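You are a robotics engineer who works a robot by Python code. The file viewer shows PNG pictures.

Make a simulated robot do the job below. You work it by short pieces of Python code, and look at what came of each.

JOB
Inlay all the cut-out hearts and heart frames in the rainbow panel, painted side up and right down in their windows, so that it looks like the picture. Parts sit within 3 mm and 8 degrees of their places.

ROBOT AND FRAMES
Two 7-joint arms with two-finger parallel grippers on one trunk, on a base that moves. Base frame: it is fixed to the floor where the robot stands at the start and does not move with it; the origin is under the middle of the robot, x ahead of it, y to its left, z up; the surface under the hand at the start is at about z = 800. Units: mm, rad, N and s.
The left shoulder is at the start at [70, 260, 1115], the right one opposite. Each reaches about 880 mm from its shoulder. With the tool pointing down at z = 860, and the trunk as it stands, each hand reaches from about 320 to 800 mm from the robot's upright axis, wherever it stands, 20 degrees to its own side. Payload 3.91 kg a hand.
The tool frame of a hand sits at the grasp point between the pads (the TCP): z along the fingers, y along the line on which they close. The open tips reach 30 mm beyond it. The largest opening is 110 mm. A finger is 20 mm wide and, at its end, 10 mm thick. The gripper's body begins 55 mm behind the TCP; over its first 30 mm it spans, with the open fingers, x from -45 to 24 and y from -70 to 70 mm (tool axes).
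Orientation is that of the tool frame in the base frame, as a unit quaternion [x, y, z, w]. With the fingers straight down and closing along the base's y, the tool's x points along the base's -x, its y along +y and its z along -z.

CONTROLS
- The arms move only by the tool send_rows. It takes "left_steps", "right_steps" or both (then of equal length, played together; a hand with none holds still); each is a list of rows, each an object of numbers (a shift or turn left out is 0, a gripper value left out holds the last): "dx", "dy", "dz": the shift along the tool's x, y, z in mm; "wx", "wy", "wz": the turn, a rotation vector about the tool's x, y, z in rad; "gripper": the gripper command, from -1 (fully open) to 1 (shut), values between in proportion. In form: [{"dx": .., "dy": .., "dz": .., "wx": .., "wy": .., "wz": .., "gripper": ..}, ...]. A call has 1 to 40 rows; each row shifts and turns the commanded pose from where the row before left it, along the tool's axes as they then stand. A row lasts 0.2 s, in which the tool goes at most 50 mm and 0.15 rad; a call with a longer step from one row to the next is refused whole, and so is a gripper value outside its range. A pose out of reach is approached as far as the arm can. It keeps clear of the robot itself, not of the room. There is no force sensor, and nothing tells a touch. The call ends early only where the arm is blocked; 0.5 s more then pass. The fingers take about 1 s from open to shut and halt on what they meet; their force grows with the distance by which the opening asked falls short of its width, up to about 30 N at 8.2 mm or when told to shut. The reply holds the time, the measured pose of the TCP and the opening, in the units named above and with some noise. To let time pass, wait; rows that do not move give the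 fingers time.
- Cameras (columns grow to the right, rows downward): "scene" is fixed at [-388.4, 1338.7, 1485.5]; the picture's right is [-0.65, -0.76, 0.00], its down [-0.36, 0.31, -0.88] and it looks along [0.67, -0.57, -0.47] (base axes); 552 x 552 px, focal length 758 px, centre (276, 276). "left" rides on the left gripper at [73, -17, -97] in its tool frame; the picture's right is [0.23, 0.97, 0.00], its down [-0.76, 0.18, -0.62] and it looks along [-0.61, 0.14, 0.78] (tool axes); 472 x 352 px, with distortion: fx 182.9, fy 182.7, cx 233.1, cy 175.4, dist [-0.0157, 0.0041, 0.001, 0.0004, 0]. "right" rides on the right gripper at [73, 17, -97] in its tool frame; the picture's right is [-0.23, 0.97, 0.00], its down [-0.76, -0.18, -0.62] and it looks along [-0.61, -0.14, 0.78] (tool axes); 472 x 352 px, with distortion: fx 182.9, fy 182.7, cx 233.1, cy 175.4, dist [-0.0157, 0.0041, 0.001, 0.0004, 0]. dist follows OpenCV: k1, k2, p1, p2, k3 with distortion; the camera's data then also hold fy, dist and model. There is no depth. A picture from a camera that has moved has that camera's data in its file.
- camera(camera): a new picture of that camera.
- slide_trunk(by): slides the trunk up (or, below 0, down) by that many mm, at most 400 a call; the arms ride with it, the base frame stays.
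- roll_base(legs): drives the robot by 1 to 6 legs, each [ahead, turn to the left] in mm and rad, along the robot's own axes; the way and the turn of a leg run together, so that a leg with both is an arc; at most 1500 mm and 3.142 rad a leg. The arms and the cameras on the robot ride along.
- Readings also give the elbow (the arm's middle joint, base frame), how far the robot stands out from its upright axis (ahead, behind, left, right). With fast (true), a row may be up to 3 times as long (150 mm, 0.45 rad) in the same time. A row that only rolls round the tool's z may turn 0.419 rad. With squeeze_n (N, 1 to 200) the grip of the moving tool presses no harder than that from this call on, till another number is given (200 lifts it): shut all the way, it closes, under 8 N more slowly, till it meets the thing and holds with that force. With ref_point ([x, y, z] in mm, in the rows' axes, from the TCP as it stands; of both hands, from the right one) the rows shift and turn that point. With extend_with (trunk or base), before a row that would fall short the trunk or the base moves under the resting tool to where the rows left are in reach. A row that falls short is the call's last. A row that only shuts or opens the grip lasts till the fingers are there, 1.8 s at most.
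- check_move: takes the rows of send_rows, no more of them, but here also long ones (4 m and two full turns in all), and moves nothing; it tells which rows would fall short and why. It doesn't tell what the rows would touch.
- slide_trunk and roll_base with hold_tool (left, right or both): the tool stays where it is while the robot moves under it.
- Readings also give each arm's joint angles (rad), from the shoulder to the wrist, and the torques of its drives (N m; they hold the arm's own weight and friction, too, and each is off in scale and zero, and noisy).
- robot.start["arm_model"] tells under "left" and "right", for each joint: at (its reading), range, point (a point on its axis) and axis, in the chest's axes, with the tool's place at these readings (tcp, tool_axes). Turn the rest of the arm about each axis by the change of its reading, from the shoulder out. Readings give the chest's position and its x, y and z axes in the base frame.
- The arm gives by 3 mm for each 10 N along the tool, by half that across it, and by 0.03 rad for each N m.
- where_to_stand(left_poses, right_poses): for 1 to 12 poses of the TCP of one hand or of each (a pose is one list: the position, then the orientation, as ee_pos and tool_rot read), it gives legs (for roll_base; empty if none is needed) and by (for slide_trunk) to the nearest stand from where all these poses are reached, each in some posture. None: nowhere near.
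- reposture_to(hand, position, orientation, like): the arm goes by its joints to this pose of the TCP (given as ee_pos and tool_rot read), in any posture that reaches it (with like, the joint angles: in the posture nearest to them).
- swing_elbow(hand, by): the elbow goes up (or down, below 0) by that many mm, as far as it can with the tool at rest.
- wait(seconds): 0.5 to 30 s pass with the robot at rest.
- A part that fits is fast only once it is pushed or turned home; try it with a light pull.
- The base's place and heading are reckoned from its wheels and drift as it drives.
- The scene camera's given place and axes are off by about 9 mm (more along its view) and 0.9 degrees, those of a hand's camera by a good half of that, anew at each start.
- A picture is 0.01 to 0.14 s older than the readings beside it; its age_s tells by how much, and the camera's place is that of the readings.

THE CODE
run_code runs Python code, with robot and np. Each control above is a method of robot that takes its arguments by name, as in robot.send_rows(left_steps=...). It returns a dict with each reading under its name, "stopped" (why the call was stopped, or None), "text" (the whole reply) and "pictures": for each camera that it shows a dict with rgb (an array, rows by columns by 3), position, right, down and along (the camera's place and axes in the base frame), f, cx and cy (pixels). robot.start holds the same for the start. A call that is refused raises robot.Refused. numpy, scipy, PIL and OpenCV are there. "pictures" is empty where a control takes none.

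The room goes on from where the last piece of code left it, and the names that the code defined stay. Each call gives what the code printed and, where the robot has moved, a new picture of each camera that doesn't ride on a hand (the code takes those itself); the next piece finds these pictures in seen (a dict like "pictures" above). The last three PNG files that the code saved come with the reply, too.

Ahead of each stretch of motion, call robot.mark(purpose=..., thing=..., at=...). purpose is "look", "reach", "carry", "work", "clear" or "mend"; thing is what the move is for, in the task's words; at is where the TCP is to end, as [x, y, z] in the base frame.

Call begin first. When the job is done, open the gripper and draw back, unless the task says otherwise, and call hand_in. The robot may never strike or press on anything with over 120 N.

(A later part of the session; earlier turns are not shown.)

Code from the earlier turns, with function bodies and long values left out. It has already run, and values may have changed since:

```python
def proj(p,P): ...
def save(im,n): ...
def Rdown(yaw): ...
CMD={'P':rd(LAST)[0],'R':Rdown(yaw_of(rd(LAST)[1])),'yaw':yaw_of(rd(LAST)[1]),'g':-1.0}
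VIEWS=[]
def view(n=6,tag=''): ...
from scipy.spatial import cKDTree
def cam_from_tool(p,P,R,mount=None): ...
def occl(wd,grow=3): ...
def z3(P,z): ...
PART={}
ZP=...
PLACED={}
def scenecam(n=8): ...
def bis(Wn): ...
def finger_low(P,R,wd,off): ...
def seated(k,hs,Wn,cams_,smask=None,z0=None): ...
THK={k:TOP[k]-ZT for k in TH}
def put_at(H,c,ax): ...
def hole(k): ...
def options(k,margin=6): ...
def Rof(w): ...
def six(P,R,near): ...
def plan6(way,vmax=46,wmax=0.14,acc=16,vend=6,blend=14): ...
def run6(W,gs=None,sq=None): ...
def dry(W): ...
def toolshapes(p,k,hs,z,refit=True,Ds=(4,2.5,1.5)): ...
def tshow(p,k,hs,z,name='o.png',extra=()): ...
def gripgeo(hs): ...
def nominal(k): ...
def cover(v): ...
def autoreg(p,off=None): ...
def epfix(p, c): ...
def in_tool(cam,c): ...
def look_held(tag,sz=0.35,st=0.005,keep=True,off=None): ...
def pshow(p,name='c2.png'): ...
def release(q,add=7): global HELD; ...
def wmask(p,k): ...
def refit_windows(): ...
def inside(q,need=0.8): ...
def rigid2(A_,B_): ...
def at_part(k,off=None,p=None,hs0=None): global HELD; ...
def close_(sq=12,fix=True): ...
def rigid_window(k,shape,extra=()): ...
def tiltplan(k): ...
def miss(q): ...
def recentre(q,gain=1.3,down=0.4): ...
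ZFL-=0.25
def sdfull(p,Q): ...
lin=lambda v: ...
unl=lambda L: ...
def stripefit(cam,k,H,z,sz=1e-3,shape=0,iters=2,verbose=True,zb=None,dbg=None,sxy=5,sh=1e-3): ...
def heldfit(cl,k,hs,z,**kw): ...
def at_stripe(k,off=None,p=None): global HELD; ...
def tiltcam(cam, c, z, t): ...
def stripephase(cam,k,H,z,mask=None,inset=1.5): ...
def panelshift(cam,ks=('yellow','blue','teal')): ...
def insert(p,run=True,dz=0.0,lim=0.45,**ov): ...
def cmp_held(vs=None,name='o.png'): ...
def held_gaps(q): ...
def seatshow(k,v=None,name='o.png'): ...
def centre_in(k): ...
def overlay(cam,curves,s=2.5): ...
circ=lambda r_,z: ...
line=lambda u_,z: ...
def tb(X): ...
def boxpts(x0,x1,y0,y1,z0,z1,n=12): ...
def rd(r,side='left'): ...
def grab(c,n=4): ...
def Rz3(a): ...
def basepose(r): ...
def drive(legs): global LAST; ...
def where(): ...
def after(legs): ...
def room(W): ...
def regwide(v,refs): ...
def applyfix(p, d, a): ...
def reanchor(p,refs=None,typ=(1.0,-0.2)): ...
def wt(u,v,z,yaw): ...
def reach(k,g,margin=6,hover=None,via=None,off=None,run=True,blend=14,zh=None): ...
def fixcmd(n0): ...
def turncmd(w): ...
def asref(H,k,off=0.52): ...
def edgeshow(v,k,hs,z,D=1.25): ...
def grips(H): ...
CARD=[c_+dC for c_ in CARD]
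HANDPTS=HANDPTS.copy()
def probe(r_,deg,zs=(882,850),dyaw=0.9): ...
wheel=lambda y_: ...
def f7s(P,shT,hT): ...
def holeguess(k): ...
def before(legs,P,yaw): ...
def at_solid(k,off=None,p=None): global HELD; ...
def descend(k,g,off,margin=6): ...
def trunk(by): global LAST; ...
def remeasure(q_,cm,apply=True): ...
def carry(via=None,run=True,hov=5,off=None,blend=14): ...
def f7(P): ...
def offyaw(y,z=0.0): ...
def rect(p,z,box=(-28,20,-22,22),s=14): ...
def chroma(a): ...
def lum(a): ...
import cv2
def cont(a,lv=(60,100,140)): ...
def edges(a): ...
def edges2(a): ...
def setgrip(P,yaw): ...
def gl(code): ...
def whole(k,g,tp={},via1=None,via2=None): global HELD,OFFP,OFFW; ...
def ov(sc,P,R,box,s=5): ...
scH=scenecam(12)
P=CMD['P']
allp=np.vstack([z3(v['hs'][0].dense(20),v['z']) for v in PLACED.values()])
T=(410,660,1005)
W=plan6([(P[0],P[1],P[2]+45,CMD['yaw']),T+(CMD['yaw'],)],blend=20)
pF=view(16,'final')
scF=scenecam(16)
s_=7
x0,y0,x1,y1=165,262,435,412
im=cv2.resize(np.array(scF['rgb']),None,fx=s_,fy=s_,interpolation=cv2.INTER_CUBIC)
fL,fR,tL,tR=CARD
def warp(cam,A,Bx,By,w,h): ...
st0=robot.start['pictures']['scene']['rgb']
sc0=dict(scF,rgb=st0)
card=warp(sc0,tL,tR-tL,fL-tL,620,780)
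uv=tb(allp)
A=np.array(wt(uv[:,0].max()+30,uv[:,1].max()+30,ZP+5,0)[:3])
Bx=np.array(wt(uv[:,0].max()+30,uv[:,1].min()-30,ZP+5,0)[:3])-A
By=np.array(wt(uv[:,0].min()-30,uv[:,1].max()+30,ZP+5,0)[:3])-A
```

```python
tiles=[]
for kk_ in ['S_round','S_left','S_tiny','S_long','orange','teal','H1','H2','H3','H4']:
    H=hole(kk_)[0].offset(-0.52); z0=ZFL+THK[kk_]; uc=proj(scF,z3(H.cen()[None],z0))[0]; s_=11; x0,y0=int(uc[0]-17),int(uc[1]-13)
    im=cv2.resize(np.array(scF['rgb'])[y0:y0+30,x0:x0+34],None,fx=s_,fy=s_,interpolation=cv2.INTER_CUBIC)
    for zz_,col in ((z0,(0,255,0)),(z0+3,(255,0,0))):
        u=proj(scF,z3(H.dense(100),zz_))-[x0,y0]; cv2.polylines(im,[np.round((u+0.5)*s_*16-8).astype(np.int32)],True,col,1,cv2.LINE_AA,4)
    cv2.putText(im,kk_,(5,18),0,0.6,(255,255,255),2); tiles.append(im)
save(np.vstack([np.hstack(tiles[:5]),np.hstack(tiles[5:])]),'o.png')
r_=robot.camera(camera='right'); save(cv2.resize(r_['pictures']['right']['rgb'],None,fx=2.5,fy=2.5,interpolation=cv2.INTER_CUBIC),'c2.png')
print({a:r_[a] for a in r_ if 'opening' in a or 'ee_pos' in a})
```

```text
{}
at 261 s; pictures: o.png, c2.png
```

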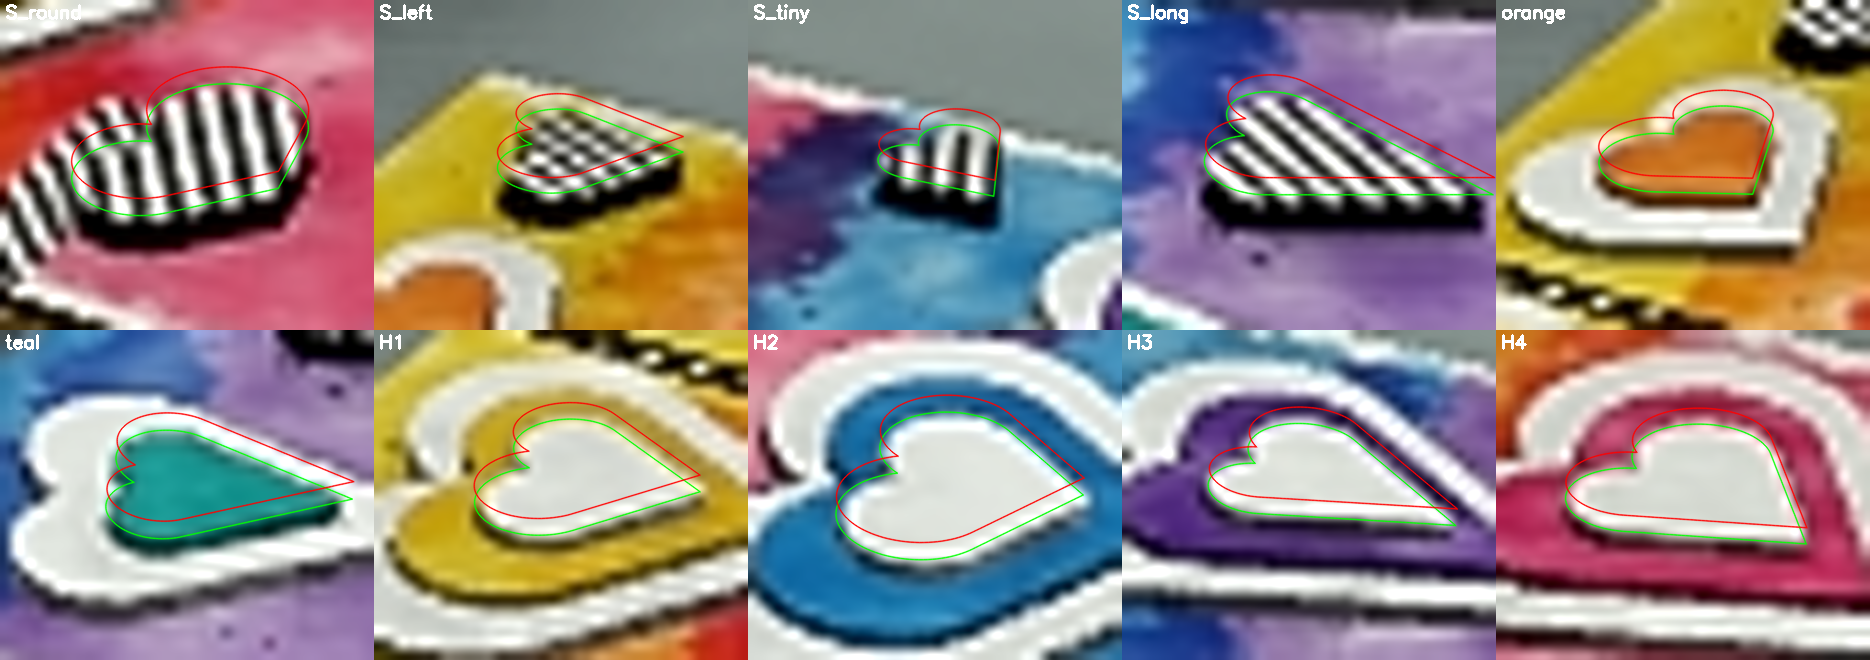

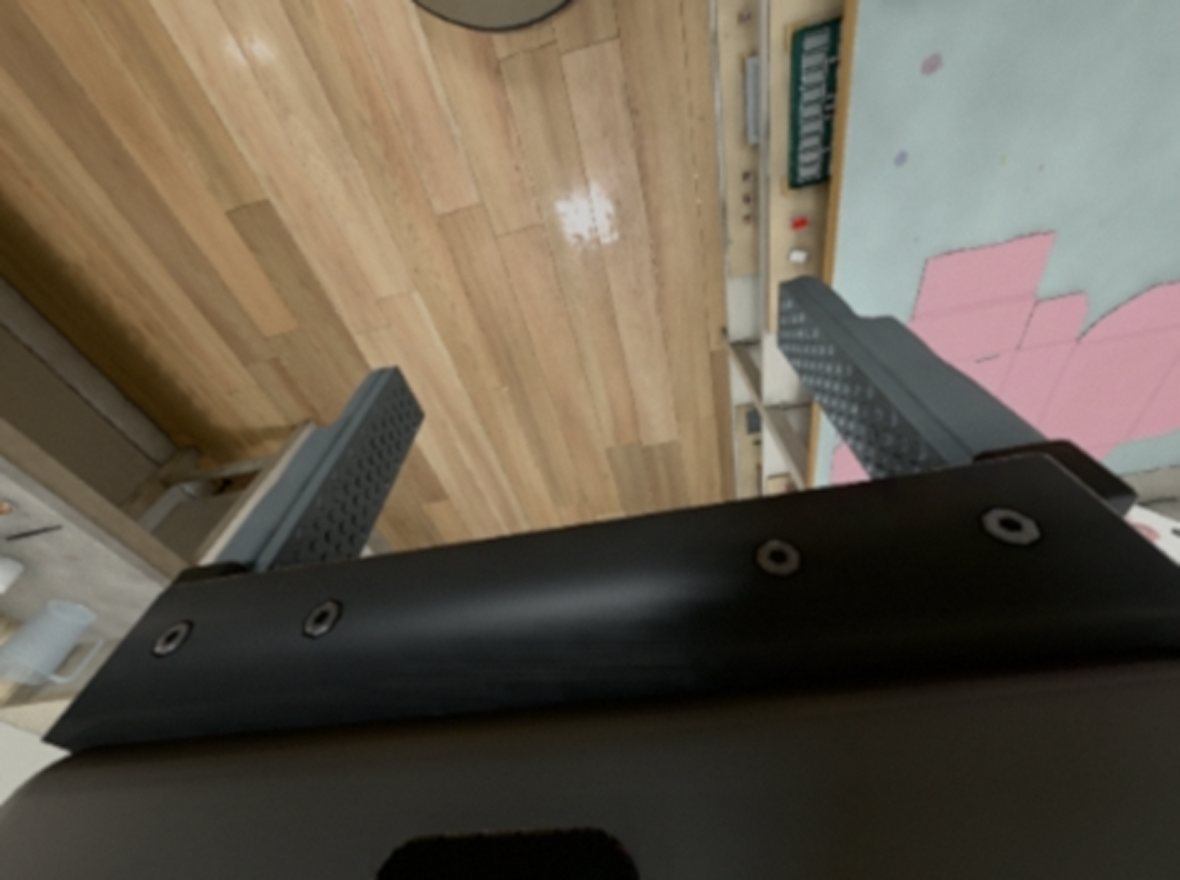

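```python
items=(VIEWS.items() if isinstance(VIEWS,dict) else enumerate(VIEWS)); res=[]
for i,v_ in items:
    if isinstance(v_,dict) and 'scene' in v_:
        a=np.array(v_['scene']['rgb'],float)[108:178,410:540]; b=np.array(st0,float)[108:178,410:540]; res.append((i,v_['tag'],round(float((np.abs(a-b).max(2)>35).mean()),2)))
good=[r for r in res if r[2]<0.25]; print(good[-8:]); print(res[-30:])
best=good[-1][0] if good else min(res,key=lambda r:r[2])[0]
cr=lambda a:cv2.resize(np.array(a)[20:270,270:552],None,fx=2.2,fy=2.2,interpolation=cv2.INTER_CUBIC)
save(np.hstack([cr(st0),cr(VIEWS[best]['scene']['rgb']),cr(scH['rgb'])]),'o.png')
```

```text
[(70, 'purple in', 0.24), (71, 'purple released', 0.24)]
[(70, 'purple in', 0.24), (71, 'purple released', 0.24), (74, 'H3 hover', 0.34), (75, 'H3 in', 0.26), (76, 'H3 released', 0.26), (79, 'S_round hover', 0.25), (80, 'S_round in', 0.28), (81, 'S_round released', 0.28), (86, 'H4 hover', 0.88), (87, 'H4 in', 0.88), (88, 'H4 released', 0.88), (91, 'Wyellow hover', 0.87), (92, 'Wyellow in', 0.87), (93, 'Wyellow released', 0.87), (96, 'yellow hover', 0.98), (97, 'yellow in', 0.98), (98, 'yellow released', 0.98), (101, 'H1 hover', 0.97), (102, 'H1 in', 0.97), (103, 'H1 released', 0.97), (106, 'orange hover', 0.92), (107, 'orange hover', 0.92), (108, 'orange in', 0.92), (109, 'orange released', 0.92), (112, 'blue hover', 0.92), (113, 'blue in', 0.96), (114, 'blue released', 0.96), (117, 'H2 hover', 0.93), (118, 'H2 in', 0.96), (119, 'H2 released', 0.96)]
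at 261 s; pictures: o.png
```

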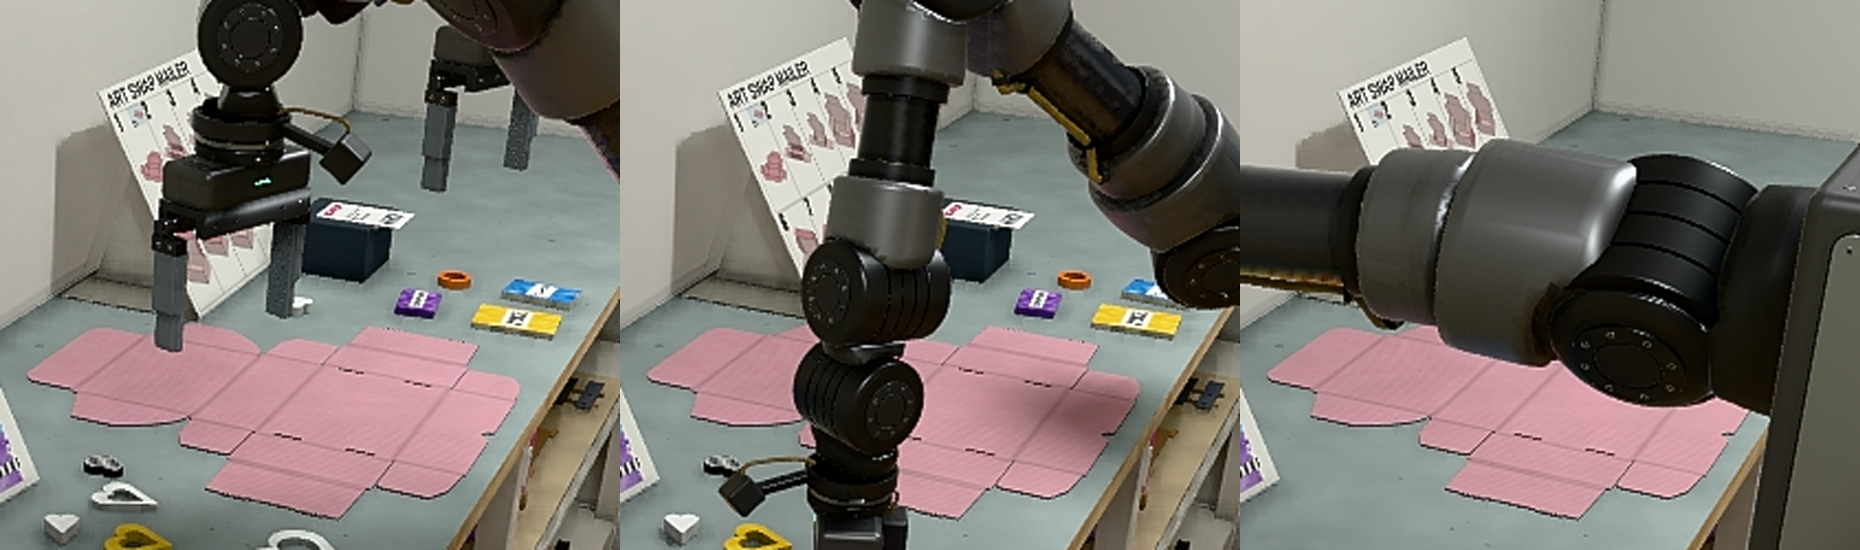

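Request:
hand_in()

```text
Handed in.
```

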